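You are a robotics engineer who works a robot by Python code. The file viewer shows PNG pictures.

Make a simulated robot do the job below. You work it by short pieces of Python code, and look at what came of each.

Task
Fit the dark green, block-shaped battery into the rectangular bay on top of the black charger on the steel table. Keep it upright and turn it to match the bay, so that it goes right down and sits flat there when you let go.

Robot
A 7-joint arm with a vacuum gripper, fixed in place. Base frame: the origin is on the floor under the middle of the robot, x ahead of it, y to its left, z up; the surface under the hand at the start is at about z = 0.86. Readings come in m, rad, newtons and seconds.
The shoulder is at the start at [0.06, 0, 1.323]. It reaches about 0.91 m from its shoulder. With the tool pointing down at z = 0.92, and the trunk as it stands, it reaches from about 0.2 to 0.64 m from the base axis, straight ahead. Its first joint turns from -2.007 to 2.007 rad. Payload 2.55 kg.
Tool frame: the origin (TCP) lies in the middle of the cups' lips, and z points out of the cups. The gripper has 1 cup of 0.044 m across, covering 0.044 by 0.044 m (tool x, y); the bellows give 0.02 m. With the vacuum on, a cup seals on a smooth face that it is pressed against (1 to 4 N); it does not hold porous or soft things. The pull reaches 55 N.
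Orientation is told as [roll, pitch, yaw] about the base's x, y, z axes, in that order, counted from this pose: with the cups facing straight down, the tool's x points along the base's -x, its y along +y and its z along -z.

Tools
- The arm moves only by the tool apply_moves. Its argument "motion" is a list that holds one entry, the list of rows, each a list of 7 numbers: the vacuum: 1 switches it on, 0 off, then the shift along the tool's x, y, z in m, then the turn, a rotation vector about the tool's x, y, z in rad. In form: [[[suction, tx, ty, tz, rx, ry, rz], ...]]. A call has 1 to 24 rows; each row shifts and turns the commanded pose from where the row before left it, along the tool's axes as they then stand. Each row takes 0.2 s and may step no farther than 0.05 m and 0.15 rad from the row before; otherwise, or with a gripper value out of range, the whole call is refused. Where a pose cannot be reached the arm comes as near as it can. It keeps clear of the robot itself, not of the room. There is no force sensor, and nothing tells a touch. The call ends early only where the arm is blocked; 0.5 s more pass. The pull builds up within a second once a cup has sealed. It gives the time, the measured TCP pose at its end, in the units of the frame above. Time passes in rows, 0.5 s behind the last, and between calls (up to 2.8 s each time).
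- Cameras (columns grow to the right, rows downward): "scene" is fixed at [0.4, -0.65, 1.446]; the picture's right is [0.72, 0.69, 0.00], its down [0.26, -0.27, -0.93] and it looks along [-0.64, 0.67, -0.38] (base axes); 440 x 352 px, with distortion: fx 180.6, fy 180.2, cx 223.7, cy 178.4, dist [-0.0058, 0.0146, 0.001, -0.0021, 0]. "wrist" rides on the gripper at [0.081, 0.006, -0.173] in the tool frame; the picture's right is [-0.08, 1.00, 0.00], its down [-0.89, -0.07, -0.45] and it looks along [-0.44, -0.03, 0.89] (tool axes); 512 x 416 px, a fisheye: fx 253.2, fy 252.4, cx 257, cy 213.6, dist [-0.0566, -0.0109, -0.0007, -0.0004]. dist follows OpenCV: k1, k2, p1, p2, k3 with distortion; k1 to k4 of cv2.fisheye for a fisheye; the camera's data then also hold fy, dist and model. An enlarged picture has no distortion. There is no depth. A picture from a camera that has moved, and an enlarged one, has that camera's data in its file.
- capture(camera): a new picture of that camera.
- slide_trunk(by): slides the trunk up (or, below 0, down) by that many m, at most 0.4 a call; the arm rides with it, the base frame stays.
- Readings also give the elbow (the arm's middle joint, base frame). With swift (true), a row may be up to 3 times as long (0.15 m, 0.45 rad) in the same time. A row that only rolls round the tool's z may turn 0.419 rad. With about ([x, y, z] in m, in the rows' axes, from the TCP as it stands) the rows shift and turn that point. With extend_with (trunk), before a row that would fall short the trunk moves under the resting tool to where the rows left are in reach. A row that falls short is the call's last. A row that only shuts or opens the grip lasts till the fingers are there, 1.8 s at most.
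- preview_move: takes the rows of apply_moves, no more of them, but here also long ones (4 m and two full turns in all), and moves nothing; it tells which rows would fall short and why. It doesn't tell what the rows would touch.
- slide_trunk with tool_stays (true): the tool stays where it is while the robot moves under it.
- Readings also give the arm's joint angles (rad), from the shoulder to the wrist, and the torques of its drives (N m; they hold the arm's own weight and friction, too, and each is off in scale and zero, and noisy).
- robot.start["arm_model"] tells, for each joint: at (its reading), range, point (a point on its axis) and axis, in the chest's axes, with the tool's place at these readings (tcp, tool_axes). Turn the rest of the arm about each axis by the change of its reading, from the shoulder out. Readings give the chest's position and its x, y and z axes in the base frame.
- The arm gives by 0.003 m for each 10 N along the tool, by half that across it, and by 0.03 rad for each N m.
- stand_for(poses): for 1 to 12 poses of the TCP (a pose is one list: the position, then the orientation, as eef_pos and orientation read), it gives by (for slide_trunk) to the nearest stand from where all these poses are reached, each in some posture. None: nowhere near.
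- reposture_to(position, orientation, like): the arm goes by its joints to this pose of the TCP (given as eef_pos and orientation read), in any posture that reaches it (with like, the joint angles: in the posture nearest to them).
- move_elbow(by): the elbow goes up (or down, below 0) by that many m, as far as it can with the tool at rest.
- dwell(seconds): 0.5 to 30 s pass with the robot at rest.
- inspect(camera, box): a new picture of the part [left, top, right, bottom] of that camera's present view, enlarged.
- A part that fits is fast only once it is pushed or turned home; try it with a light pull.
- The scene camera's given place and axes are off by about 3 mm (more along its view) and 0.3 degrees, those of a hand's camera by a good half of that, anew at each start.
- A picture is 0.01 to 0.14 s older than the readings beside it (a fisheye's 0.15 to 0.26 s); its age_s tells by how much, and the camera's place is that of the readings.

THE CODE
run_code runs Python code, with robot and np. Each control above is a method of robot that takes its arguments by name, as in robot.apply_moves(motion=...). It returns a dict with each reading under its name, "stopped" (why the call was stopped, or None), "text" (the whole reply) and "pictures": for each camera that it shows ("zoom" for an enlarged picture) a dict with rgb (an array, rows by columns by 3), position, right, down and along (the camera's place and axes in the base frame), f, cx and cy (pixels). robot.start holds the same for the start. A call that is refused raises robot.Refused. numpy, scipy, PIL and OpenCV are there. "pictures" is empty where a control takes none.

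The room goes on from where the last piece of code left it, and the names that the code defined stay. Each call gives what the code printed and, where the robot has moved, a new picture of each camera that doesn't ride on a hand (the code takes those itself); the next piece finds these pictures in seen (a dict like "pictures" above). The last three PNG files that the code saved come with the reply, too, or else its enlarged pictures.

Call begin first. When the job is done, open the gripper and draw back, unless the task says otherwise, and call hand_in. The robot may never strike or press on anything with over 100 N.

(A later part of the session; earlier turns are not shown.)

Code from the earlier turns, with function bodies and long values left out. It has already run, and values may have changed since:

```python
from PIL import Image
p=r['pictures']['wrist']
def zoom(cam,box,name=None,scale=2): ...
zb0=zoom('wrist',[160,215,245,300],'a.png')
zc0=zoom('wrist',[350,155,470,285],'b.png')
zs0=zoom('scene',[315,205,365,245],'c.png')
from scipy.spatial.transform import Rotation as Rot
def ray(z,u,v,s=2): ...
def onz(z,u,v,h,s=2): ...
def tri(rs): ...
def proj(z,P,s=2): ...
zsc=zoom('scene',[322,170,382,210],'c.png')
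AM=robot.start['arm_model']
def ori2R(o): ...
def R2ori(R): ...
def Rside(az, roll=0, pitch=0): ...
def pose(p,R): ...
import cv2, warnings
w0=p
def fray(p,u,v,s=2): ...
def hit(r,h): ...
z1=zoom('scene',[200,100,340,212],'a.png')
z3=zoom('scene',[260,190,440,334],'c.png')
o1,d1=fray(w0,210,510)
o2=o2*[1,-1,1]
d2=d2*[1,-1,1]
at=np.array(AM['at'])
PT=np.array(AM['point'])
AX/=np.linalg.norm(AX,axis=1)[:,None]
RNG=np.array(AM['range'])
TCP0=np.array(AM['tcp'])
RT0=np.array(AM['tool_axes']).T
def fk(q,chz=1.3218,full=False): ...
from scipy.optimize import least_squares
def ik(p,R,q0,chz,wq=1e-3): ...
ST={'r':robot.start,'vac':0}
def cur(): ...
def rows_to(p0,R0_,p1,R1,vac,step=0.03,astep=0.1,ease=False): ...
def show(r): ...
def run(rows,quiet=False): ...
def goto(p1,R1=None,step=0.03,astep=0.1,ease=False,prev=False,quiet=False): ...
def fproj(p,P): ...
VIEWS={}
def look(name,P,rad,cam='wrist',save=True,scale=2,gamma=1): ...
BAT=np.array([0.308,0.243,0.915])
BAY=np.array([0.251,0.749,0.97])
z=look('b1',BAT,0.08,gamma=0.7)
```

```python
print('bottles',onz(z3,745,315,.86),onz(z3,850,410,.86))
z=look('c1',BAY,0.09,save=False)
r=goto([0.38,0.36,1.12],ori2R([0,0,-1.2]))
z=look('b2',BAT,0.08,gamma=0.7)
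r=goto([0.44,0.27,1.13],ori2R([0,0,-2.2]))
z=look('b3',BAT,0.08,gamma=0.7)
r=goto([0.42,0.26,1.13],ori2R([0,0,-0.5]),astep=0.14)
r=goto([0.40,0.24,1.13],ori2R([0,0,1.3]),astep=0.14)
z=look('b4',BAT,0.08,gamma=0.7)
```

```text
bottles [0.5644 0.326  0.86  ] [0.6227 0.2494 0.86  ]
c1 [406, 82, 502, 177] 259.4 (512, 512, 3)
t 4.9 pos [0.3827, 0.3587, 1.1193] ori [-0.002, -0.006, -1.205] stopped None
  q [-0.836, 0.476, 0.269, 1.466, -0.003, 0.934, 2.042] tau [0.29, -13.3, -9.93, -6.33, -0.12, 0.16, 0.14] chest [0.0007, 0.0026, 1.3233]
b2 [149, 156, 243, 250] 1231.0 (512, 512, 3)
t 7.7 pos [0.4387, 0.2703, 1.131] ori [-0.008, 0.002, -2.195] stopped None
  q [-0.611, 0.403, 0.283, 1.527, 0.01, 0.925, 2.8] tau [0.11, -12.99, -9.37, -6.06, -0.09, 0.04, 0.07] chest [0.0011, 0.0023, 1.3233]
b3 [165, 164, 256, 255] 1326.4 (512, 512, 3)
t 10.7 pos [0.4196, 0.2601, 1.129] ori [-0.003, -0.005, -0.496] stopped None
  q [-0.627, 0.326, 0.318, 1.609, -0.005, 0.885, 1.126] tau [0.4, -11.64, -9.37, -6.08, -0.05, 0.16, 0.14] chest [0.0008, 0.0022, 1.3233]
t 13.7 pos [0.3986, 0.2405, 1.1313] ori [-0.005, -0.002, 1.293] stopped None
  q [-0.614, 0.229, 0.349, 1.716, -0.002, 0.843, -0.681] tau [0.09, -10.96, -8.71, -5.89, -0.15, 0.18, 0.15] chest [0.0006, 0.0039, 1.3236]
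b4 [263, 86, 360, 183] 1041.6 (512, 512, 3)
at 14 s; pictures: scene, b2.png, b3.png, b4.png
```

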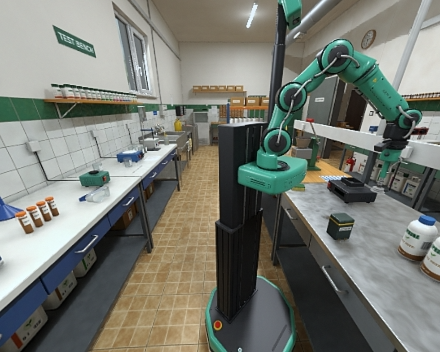

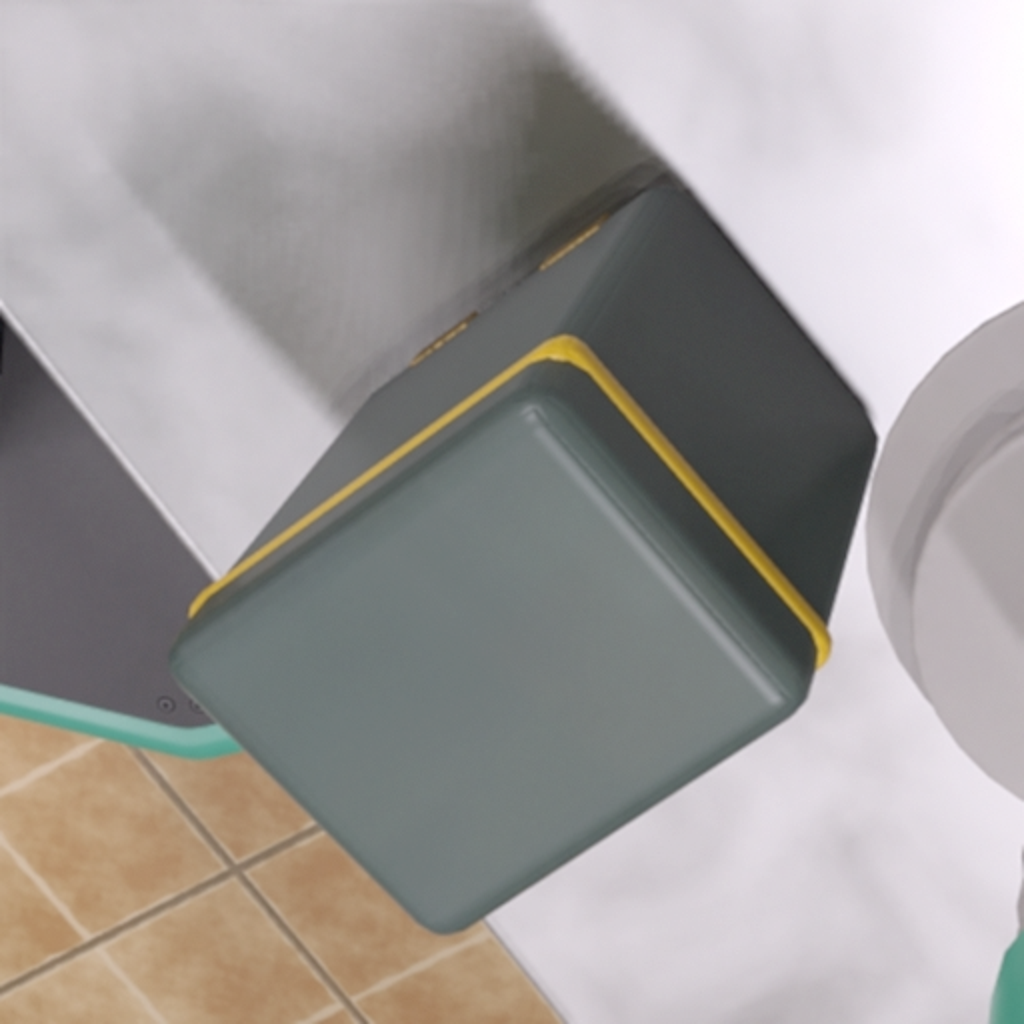

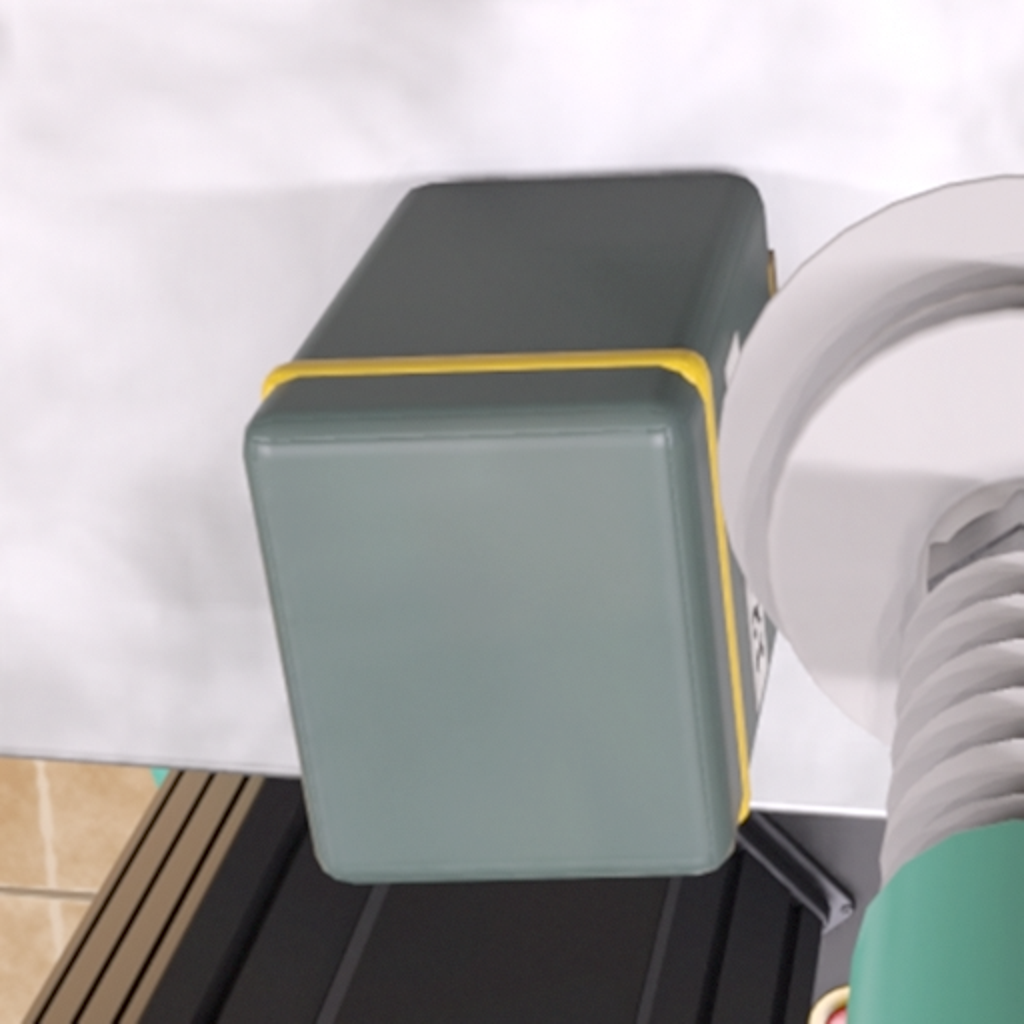

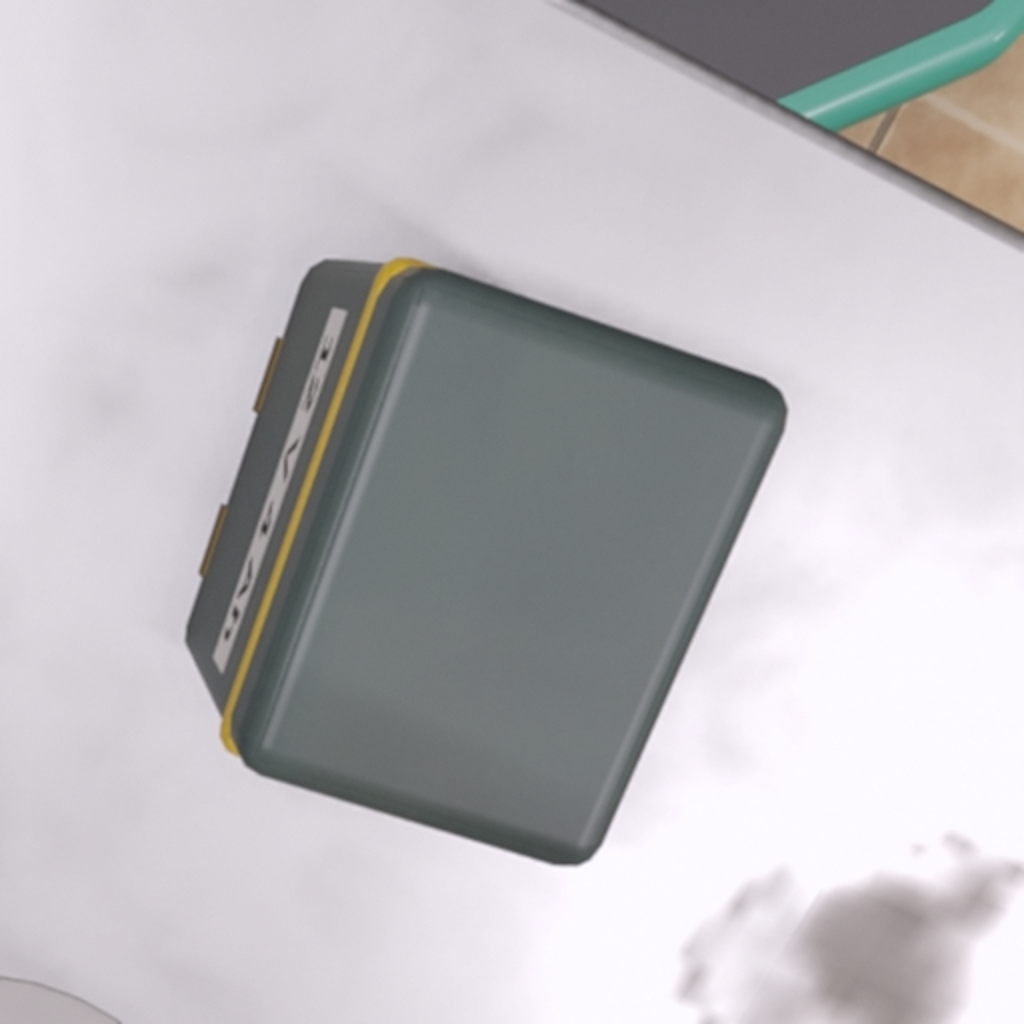

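```python
rng=np.random.default_rng(0)
for dz in (0,-0.1,-0.15,-0.2):
  for nm,pp,az in (('pick',[0.283,0.262,0.925],-37.4),('place',[0.228,0.726,1.015],45),('above',[0.228,0.726,1.08],45)):
    for roll in (0,):
        sols={}
        for q0 in ([-1.57,0.5,0.5,1.5,1.5,-1.4,-2],[-1.57,0.5,0.5,1.5,-1.5,-1.4,2],[-1.57,0.5,0.5,1.5,1.5,0.8,2],[-1.57,0.5,0.5,1.5,-1.5,0.8,-2],[-1.57,0.5,0.5,1.5,1.5,-1.4,2],[-1.57,0.5,0.5,1.5,-1.5,-1.4,-2]):
            q,e=ik(np.array(pp),Rside(az,roll),np.array(q0),1.322+dz)
            if e<1e-3: sols[tuple(np.sign(q[4:]))]=q
        print(dz,nm,roll,[np.round(q,2).tolist() for q in sols.values()])
```

```text
0 pick 0 [[-1.55, 1.66, 0.36, 0.76, 2.17, -1.78, 2.84]]
0 place 0 [[-1.62, 1.69, 0.15, 0.59, 0.97, -1.11, 2.57]]
0 above 0 [[-1.62, 1.37, 0.31, 0.78, 0.95, -1.13, 2.6]]
-0.1 pick 0 [[-1.55, 1.21, 0.56, 1.05, 2.18, -1.76, 2.88]]
-0.1 place 0 [[-1.62, 1.24, 0.35, 0.86, 0.96, -1.13, 2.59]]
-0.1 above 0 [[-1.62, 1.03, 0.4, 0.98, 0.98, -1.1, 2.55]]
-0.15 pick 0 [[-1.55, 1.02, 0.61, 1.18, 2.18, -1.77, 2.86]]
-0.15 place 0 [[-1.62, 1.07, 0.39, 0.95, 0.97, -1.11, 2.56]]
-0.15 above 0 [[-1.62, 0.9, 0.41, 1.04, 1.0, -1.07, 2.5], [-1.62, 0.72, 1.15, 0.23, -2.0, 0.95, -0.9]]
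-0.2 pick 0 [[-1.55, 0.85, 0.63, 1.28, 2.17, -1.79, 2.83]]
-0.2 place 0 [[-1.62, 0.94, 0.41, 1.03, 0.99, -1.08, 2.52], [-1.62, 0.78, 1.17, 0.16, -2.0, 0.95, -0.9]]
-0.2 above 0 [[-1.62, 0.79, 0.4, 1.09, 1.03, -1.03, 2.43], [-1.62, 0.6, 1.02, 0.48, -2.0, 0.95, -0.9]]
at 14 s; pictures: none, as the robot has not moved
```

```python
r=goto([0.30,0.48,1.15],ori2R([0,0,1.0]))
z=look('c2',BAY,0.085,gamma=0.55)
r=goto([0.25,0.53,1.15],ori2R([0,0,-0.3]),astep=0.14)
Rv=Rot.from_rotvec(np.array([np.sin(1.25),-np.cos(1.25),0])*0.35).as_matrix()@ori2R([0,0,-1.0])
goto([0.26,0.65,1.14],Rv,prev=True)
```

```text
t 15.8 pos [0.335, 0.3995, 1.1423] ori [-0.002, -0.002, 1.096] stopped None
  q [-0.967, 0.459, 0.278, 1.443, 0.0, 0.958, -0.129] tau [0.26, -13.78, -9.86, -6.23, -0.07, 0.12, 0.12] chest [0.0001, 0.0027, 1.3348]
c2 [339, 243, 416, 319] 1040.4 (512, 512, 3)
t 17.1 pos [0.3065, 0.4372, 1.1445] ori [0.005, -0.015, 0.684] stopped None
  q [-1.054, 0.515, 0.267, 1.386, 0.002, 0.956, 0.372] tau [-0.07, -14.06, -10.07, -6.44, -0.15, 0.16, 0.13] chest [0.0002, 0.0034, 1.344]
every row is in reach
at 17 s; pictures: scene, c2.png
```

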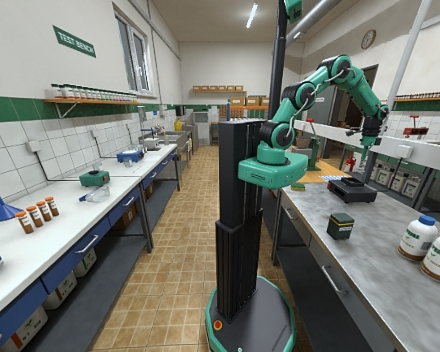

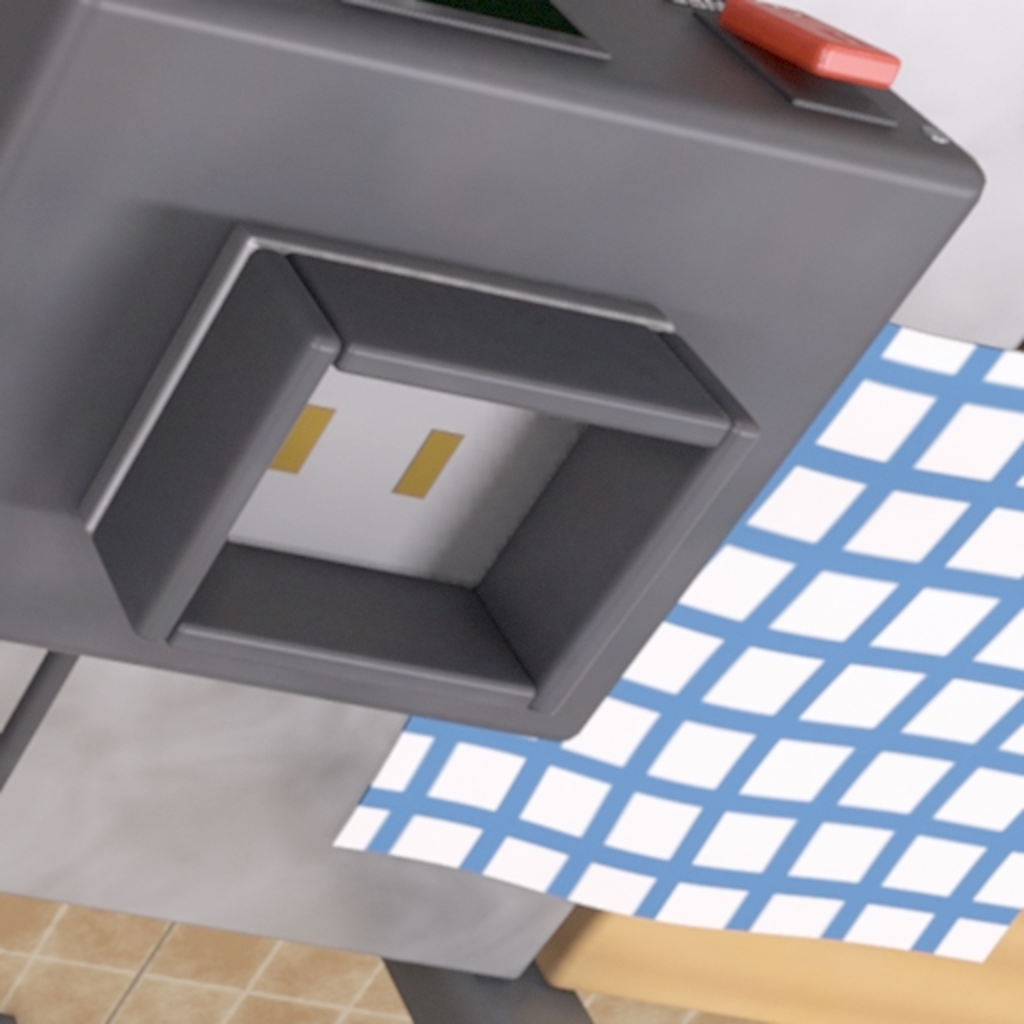

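```python
print(ST['r']['text'])
r=goto([0.26,0.65,1.14],Rv,astep=0.12)
z=look('c3',BAY,0.08,gamma=0.55)
Image.fromarray(z['raw']['rgb']).resize((1024,832)).save('w.png')
```

```text
time_s: 17.1
eef_pos: [0.3065, 0.4372, 1.1445]
orientation: [0.005, -0.015, 0.684]
joint angles: [-1.054, 0.515, 0.267, 1.386, 0.002, 0.956, 0.372]
joint torques: [-0.07, -14.06, -10.07, -6.44, -0.15, 0.16, 0.13]
elbow: [0.164, 0.1836, 1.5635]
out of reach, approached as far as the arm can: row 4 (row 4: joint 3, 6 at its end (1 is at the shoulder); short by 0.016 m and 0.14 rad)
joints allow a turn about the tool's z of: [2.618, -3.316]
trunk travel left (down, up): [-0.888, 0.102]
chest position: [0.0002, 0.0034, 1.344]
chest axes: [[1.0, 0.0, -0.0003], [0.0, 1.0, -0.0027], [0.0003, 0.0027, 1.0]]
t 21.2 pos [0.2622, 0.6514, 1.1392] ori [0.276, 0.219, -0.978] stopped None
  q [-1.271, 0.915, 0.133, 0.922, -0.009, 0.819, 2.285] tau [0.84, -18.34, -11.34, -6.64, 0.03, -0.14, 0.07] chest [-0.0003, 0.004, 1.3453]
c3 [196, 68, 306, 178] 936.3 (512, 512, 3)
at 21 s; pictures: scene, c3.png, w.png
```

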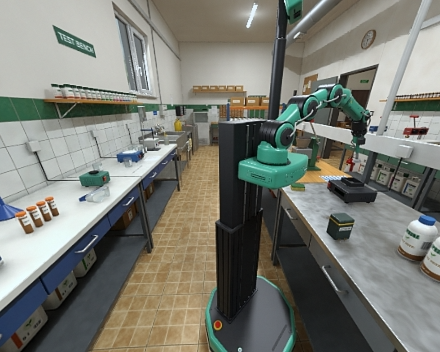

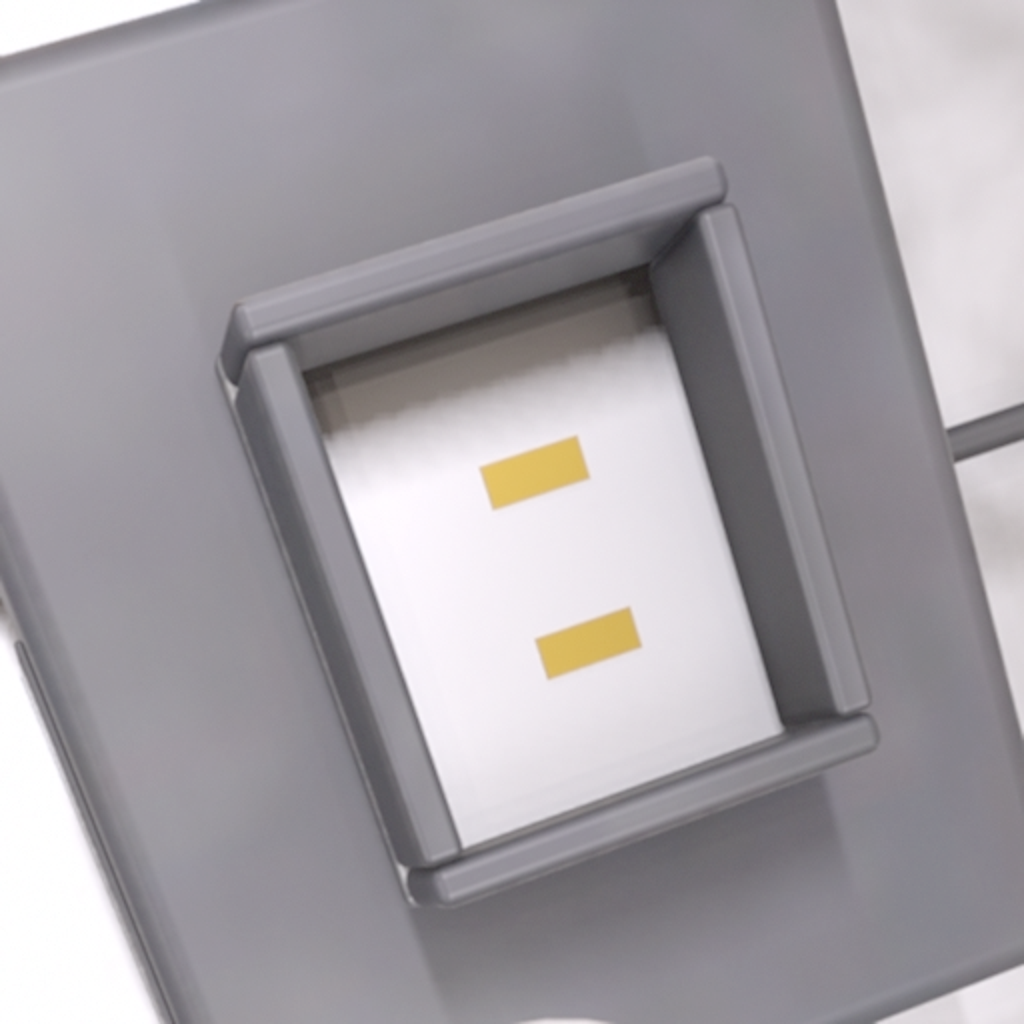

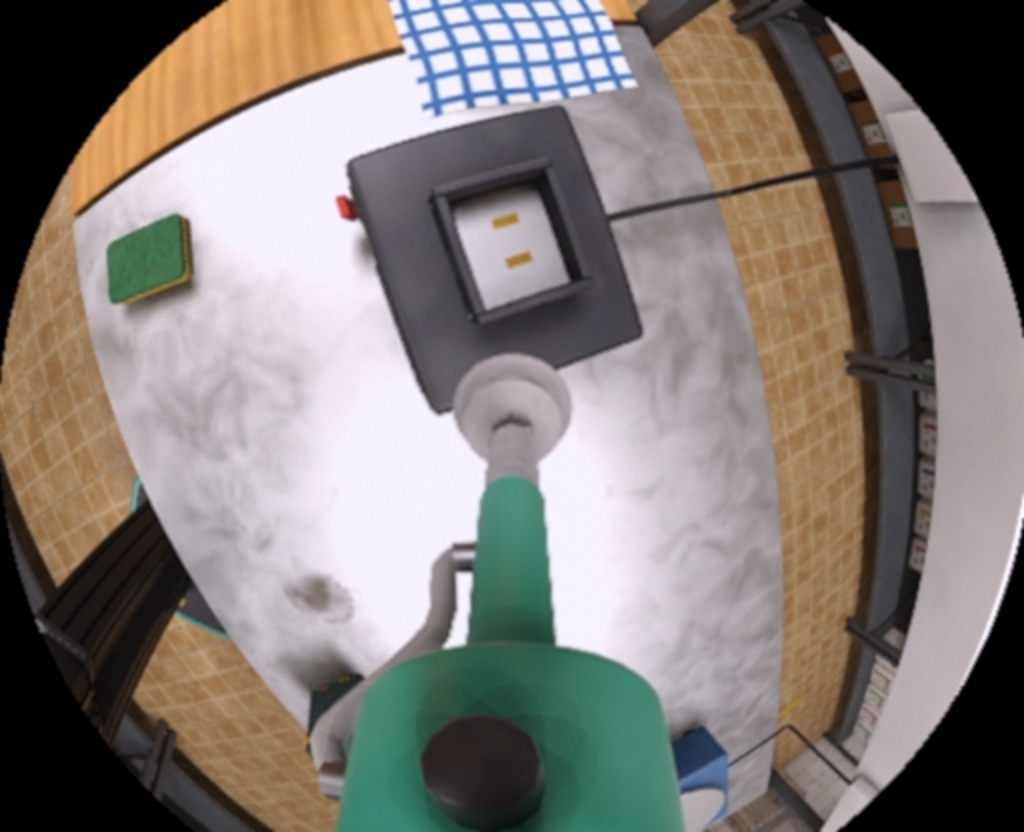

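```python
def run(rows,quiet=False):
    for i in range(0,len(rows),24):
        r=robot.apply_moves(motion=[rows[i:i+24]]); ST['r']=r
        if r['stopped'] or 'out of reach' in r['text'] or 'blocked' in r['text']: print('!!!',r['text']); r['bad']=True; break
    if not quiet: show(r)
    return r
def lean(azdeg,ang,yaw): 
    a=np.radians(azdeg); return Rot.from_rotvec(np.array([np.sin(a),-np.cos(a),0])*ang).as_matrix()@ori2R([0,0,yaw])
Rv=lean(72,0.6,-1.35)
r=goto([0.31,0.73,1.12],Rv)
z=look('c4',BAY,0.075,gamma=0.55)
Rv=lean(85,0.55,0.0)
r=goto([0.16,0.73,1.10],Rv,astep=0.13)
z=look('c5',BAY,0.075,gamma=0.55)
```

```text
t 22.8 pos [0.3097, 0.7294, 1.12] ori [0.331, 0.506, -1.259] stopped None
  q [-1.232, 1.143, 0.079, 0.688, 0.033, 0.63, 2.557] tau [0.2, -19.55, -11.33, -6.95, -0.13, -0.51, 0.09] chest [0.0008, 0.0039, 1.3345]
c4 [134, 144, 245, 254] 1004.7 (512, 512, 3)
t 25.6 pos [0.1583, 0.7305, 1.0998] ori [0.545, -0.048, -0.013] stopped None
  q [-1.426, 0.997, 0.18, 0.843, 0.051, 0.574, 1.389] tau [0.69, -18.5, -11.41, -7.17, 0.07, -0.36, 0.08] chest [0.0, 0.0058, 1.3262]
c5 [171, 174, 278, 281] 1125.6 (512, 512, 3)
at 26 s; pictures: scene, c4.png, c5.png
```

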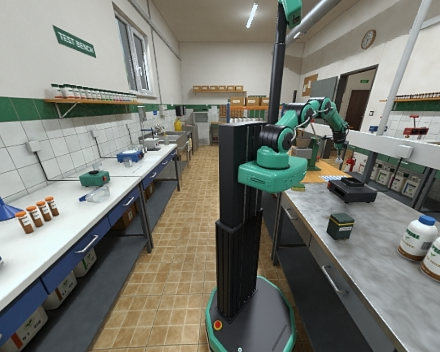

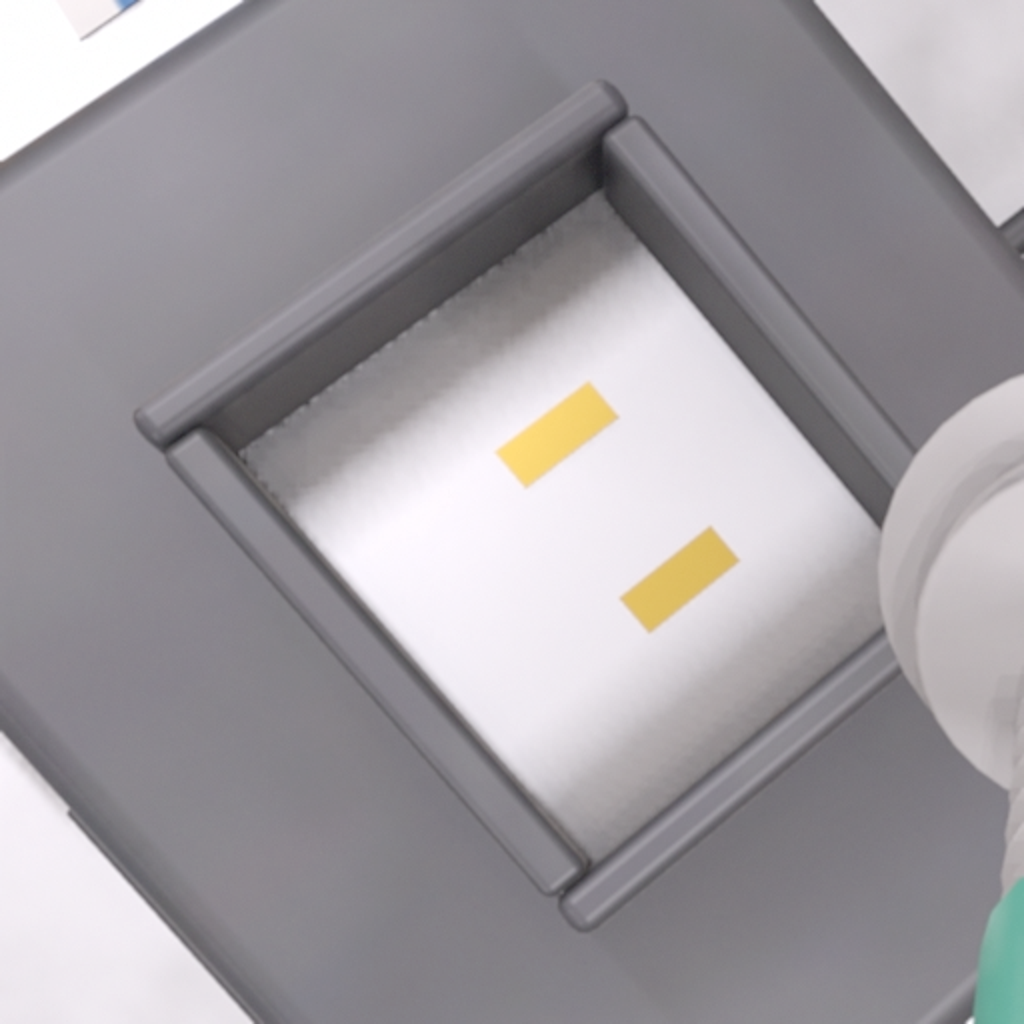

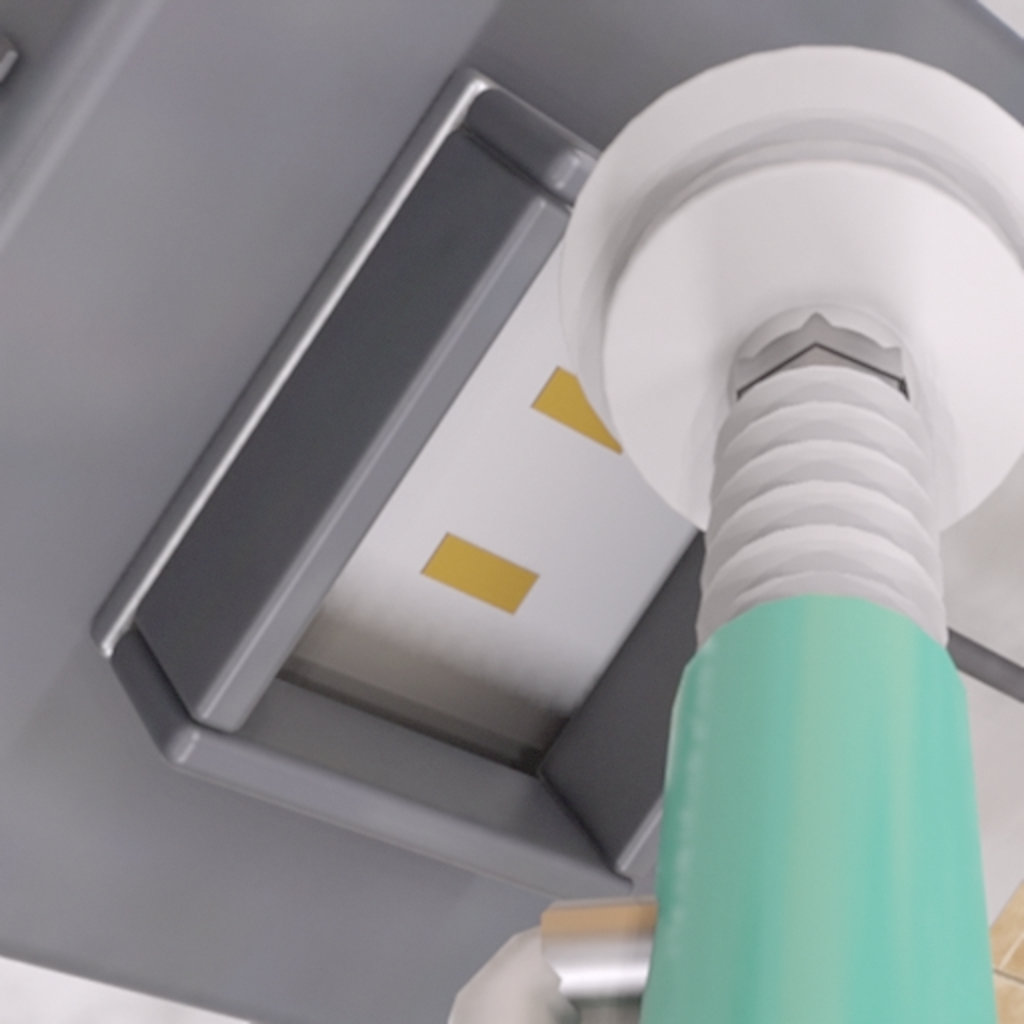

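```python
from scipy.ndimage import map_coordinates, gaussian_filter
from PIL import ImageDraw
zs0['cam']='scene'; zsc['cam']='scene'; VIEWS['sb']=zs0; VIEWS['sc']=zsc; VIEWS['b0']['cam']='wrist'; VIEWS['c0']['cam']='wrist'
PAR={'he':np.zeros(6),'se':np.zeros(6),
     'bat':np.array([0.308,0.243,np.radians(52.6),0.039,0.032,0.860,0.968,0.004]), # cx,cy,yaw(long),hl,hw,z0,z1,r
     'bay':np.array([0.251,0.749,np.radians(-45),0.043,0.036,0.950,0.987,0.008,0.002]), # cx,cy,yaw(long),hl,hw,zf,zr,wall,r
     'strip':np.array([0.016,0.004,0.010,0.0005])}
def cam_of(n,P):
    z=VIEWS[n]; Rc=np.stack([z['right'],z['down'],z['along']],1)
    U,_,Vt=np.linalg.svd(Rc); Rc=U@Vt; o=np.array(z['position'],float)
    e=P['he'] if z['cam']=='wrist' else P['se']
    o=o+Rc@e[:3]; Rc=Rc@Rot.from_rotvec(e[3:]).as_matrix()
    k='v_'+n
    if k in P:
        d=P[k]; Rd=Rot.from_rotvec(d[3:]).as_matrix(); o=z['tcp']+Rd@(o-z['tcp'])+d[:3]; Rc=Rd@Rc
    return o,Rc,z
def pj(n,P,X):
    o,Rc,z=cam_of(n,P); c=(np.atleast_2d(X)-o)@Rc
    return np.stack([z['cx']+z['f']*c[:,0]/c[:,2],z['cy']+z['f']*c[:,1]/c[:,2]],1)
def rays(n,P,uv):
    o,Rc,z=cam_of(n,P); uv=np.atleast_2d(uv)
    d=np.stack([(uv[:,0]-z['cx'])/z['f'],(uv[:,1]-z['cy'])/z['f'],np.ones(len(uv))],1)@Rc.T
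    return o,d/np.linalg.norm(d,axis=1)[:,None]
def Rz(a): return Rot.from_euler('z',a).as_matrix()
def box_edges(c,R,h,r):
    # 12 edges of the inner box: (A,B,r,n1,n2)
    E=[];hi=np.array(h)-r
    for a in range(3):
        b,cc=[(1,2),(0,2),(0,1)][a]
        for sb in (-1,1):
            for sc in (-1,1):
                v=np.zeros(3);v[b]=sb*hi[b];v[cc]=sc*hi[cc];e=np.zeros(3);e[a]=hi[a]
                E.append((c+R@(v-e),c+R@(v+e),r,R[:,b]*sb,R[:,cc]*sc))
    return E
def bat_edges(P):
    b=P['bat']; return box_edges(np.array([b[0],b[1],(b[5]+b[6])/2]),Rz(b[2]),[b[3],b[4],(b[6]-b[5])/2],b[7])
def bay_edges(P):
    b=P['bay'];R=Rz(b[2]);c=np.array([b[0],b[1],0]);hl,hw,zf,zr,w,r=b[3:];E=[]
    ex,ey,ez=R[:,0],R[:,1],R[:,2]
    for (n,t,hn,ht) in ((ex,ey,hl,hw),(-ex,ey,hl,hw),(ey,ex,hw,hl),(-ey,ex,hw,hl)):
        E.append((c+n*hn-t*ht+ez*zf,c+n*hn+t*ht+ez*zf,0,-n,ez))       # floor junction
        E.append((c+n*(hn+r)-t*ht+ez*(zr-r),c+n*(hn+r)+t*ht+ez*(zr-r),r,-n,ez))  # inner rim
        E.append((c+n*(hn+w-r)-t*ht+ez*(zr-r),c+n*(hn+w-r)+t*ht+ez*(zr-r),r,n,ez)) # outer rim
    s=P['strip']
    for sg in (1,-1):
        m=c+ex*sg*s[0]+ez*(zf+s[3])
        for n,t,hn,ht in ((ex,ey,s[1],s[2]),(-ex,ey,s[1],s[2]),(ey,ex,s[2],s[1]),(-ey,ex,s[2],s[1])):
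            E.append((m+n*hn-t*ht,m+n*hn+t*ht,0,n,ez))
    return E
MODELS={'bat':bat_edges,'bay':bay_edges}
def sil(e,o):
    A,B,r,n1,n2=e; t=(B-A)/np.linalg.norm(B-A); v=(A+B)/2-o; v-=t*(v@t); D=np.linalg.norm(v); v/=D
    m=np.cross(t,v)
    if m@(n1+n2)<0: m=-m
    s=r/D; m=m*np.sqrt(1-s*s)-v*s
    return m,(m@n1>0.02 and m@n2>0.02)
def overlay(n,P,model,sel=None,obs=None,gamma=0.6,s=2,fname=None):
    o,Rc,z=cam_of(n,P)
    im=Image.fromarray((255*(z['rgb']/255.)**gamma).astype(np.uint8)); im=im.resize((im.width*s,im.height*s),Image.BICUBIC); d=ImageDraw.Draw(im)
    for md in ([model] if isinstance(model,str) else model):
      for i,e in enumerate(MODELS[md](P)):
        m,ok=sil(e,o)
        if sel is not None and i not in sel: continue
        if sel is None and e[2]>0 and not ok: continue
        uv=(pj(n,P,np.array([e[0],e[1]])+m*e[2])+.5)*s-.5
        d.line([tuple(uv[0]),tuple(uv[1])],fill=(255,0,0),width=1); d.text(tuple(uv.mean(0)),str(i),fill=(0,80,255))
    if obs:
        for ob in obs:
            if ob[0]==n:
                for u in (ob[3]+.5)*s-.5: d.ellipse([u[0]-1.5,u[1]-1.5,u[0]+1.5,u[1]+1.5],fill=(0,255,0))
    if fname: im.save(fname)
    return im
def montage(ims,fname,cols=2,size=700):
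    rows=(len(ims)+cols-1)//cols; M=Image.new('RGB',(cols*size,rows*size))
    for i,im in enumerate(ims):
        im=im.copy(); im.thumbnail((size,size),Image.LANCZOS); M.paste(im,((i%cols)*size,(i//cols)*size))
    M.save(fname)
montage([overlay(n,PAR,'bat') for n in ('b0','b1','b2','b3','b4','sb')],'a.png',3,600)
montage([overlay(n,PAR,'bay') for n in ('c0','c2','c3','c4','c5','sc')],'b.png',3,600)
```

```text
at 26 s; pictures: a.png, b.png
```

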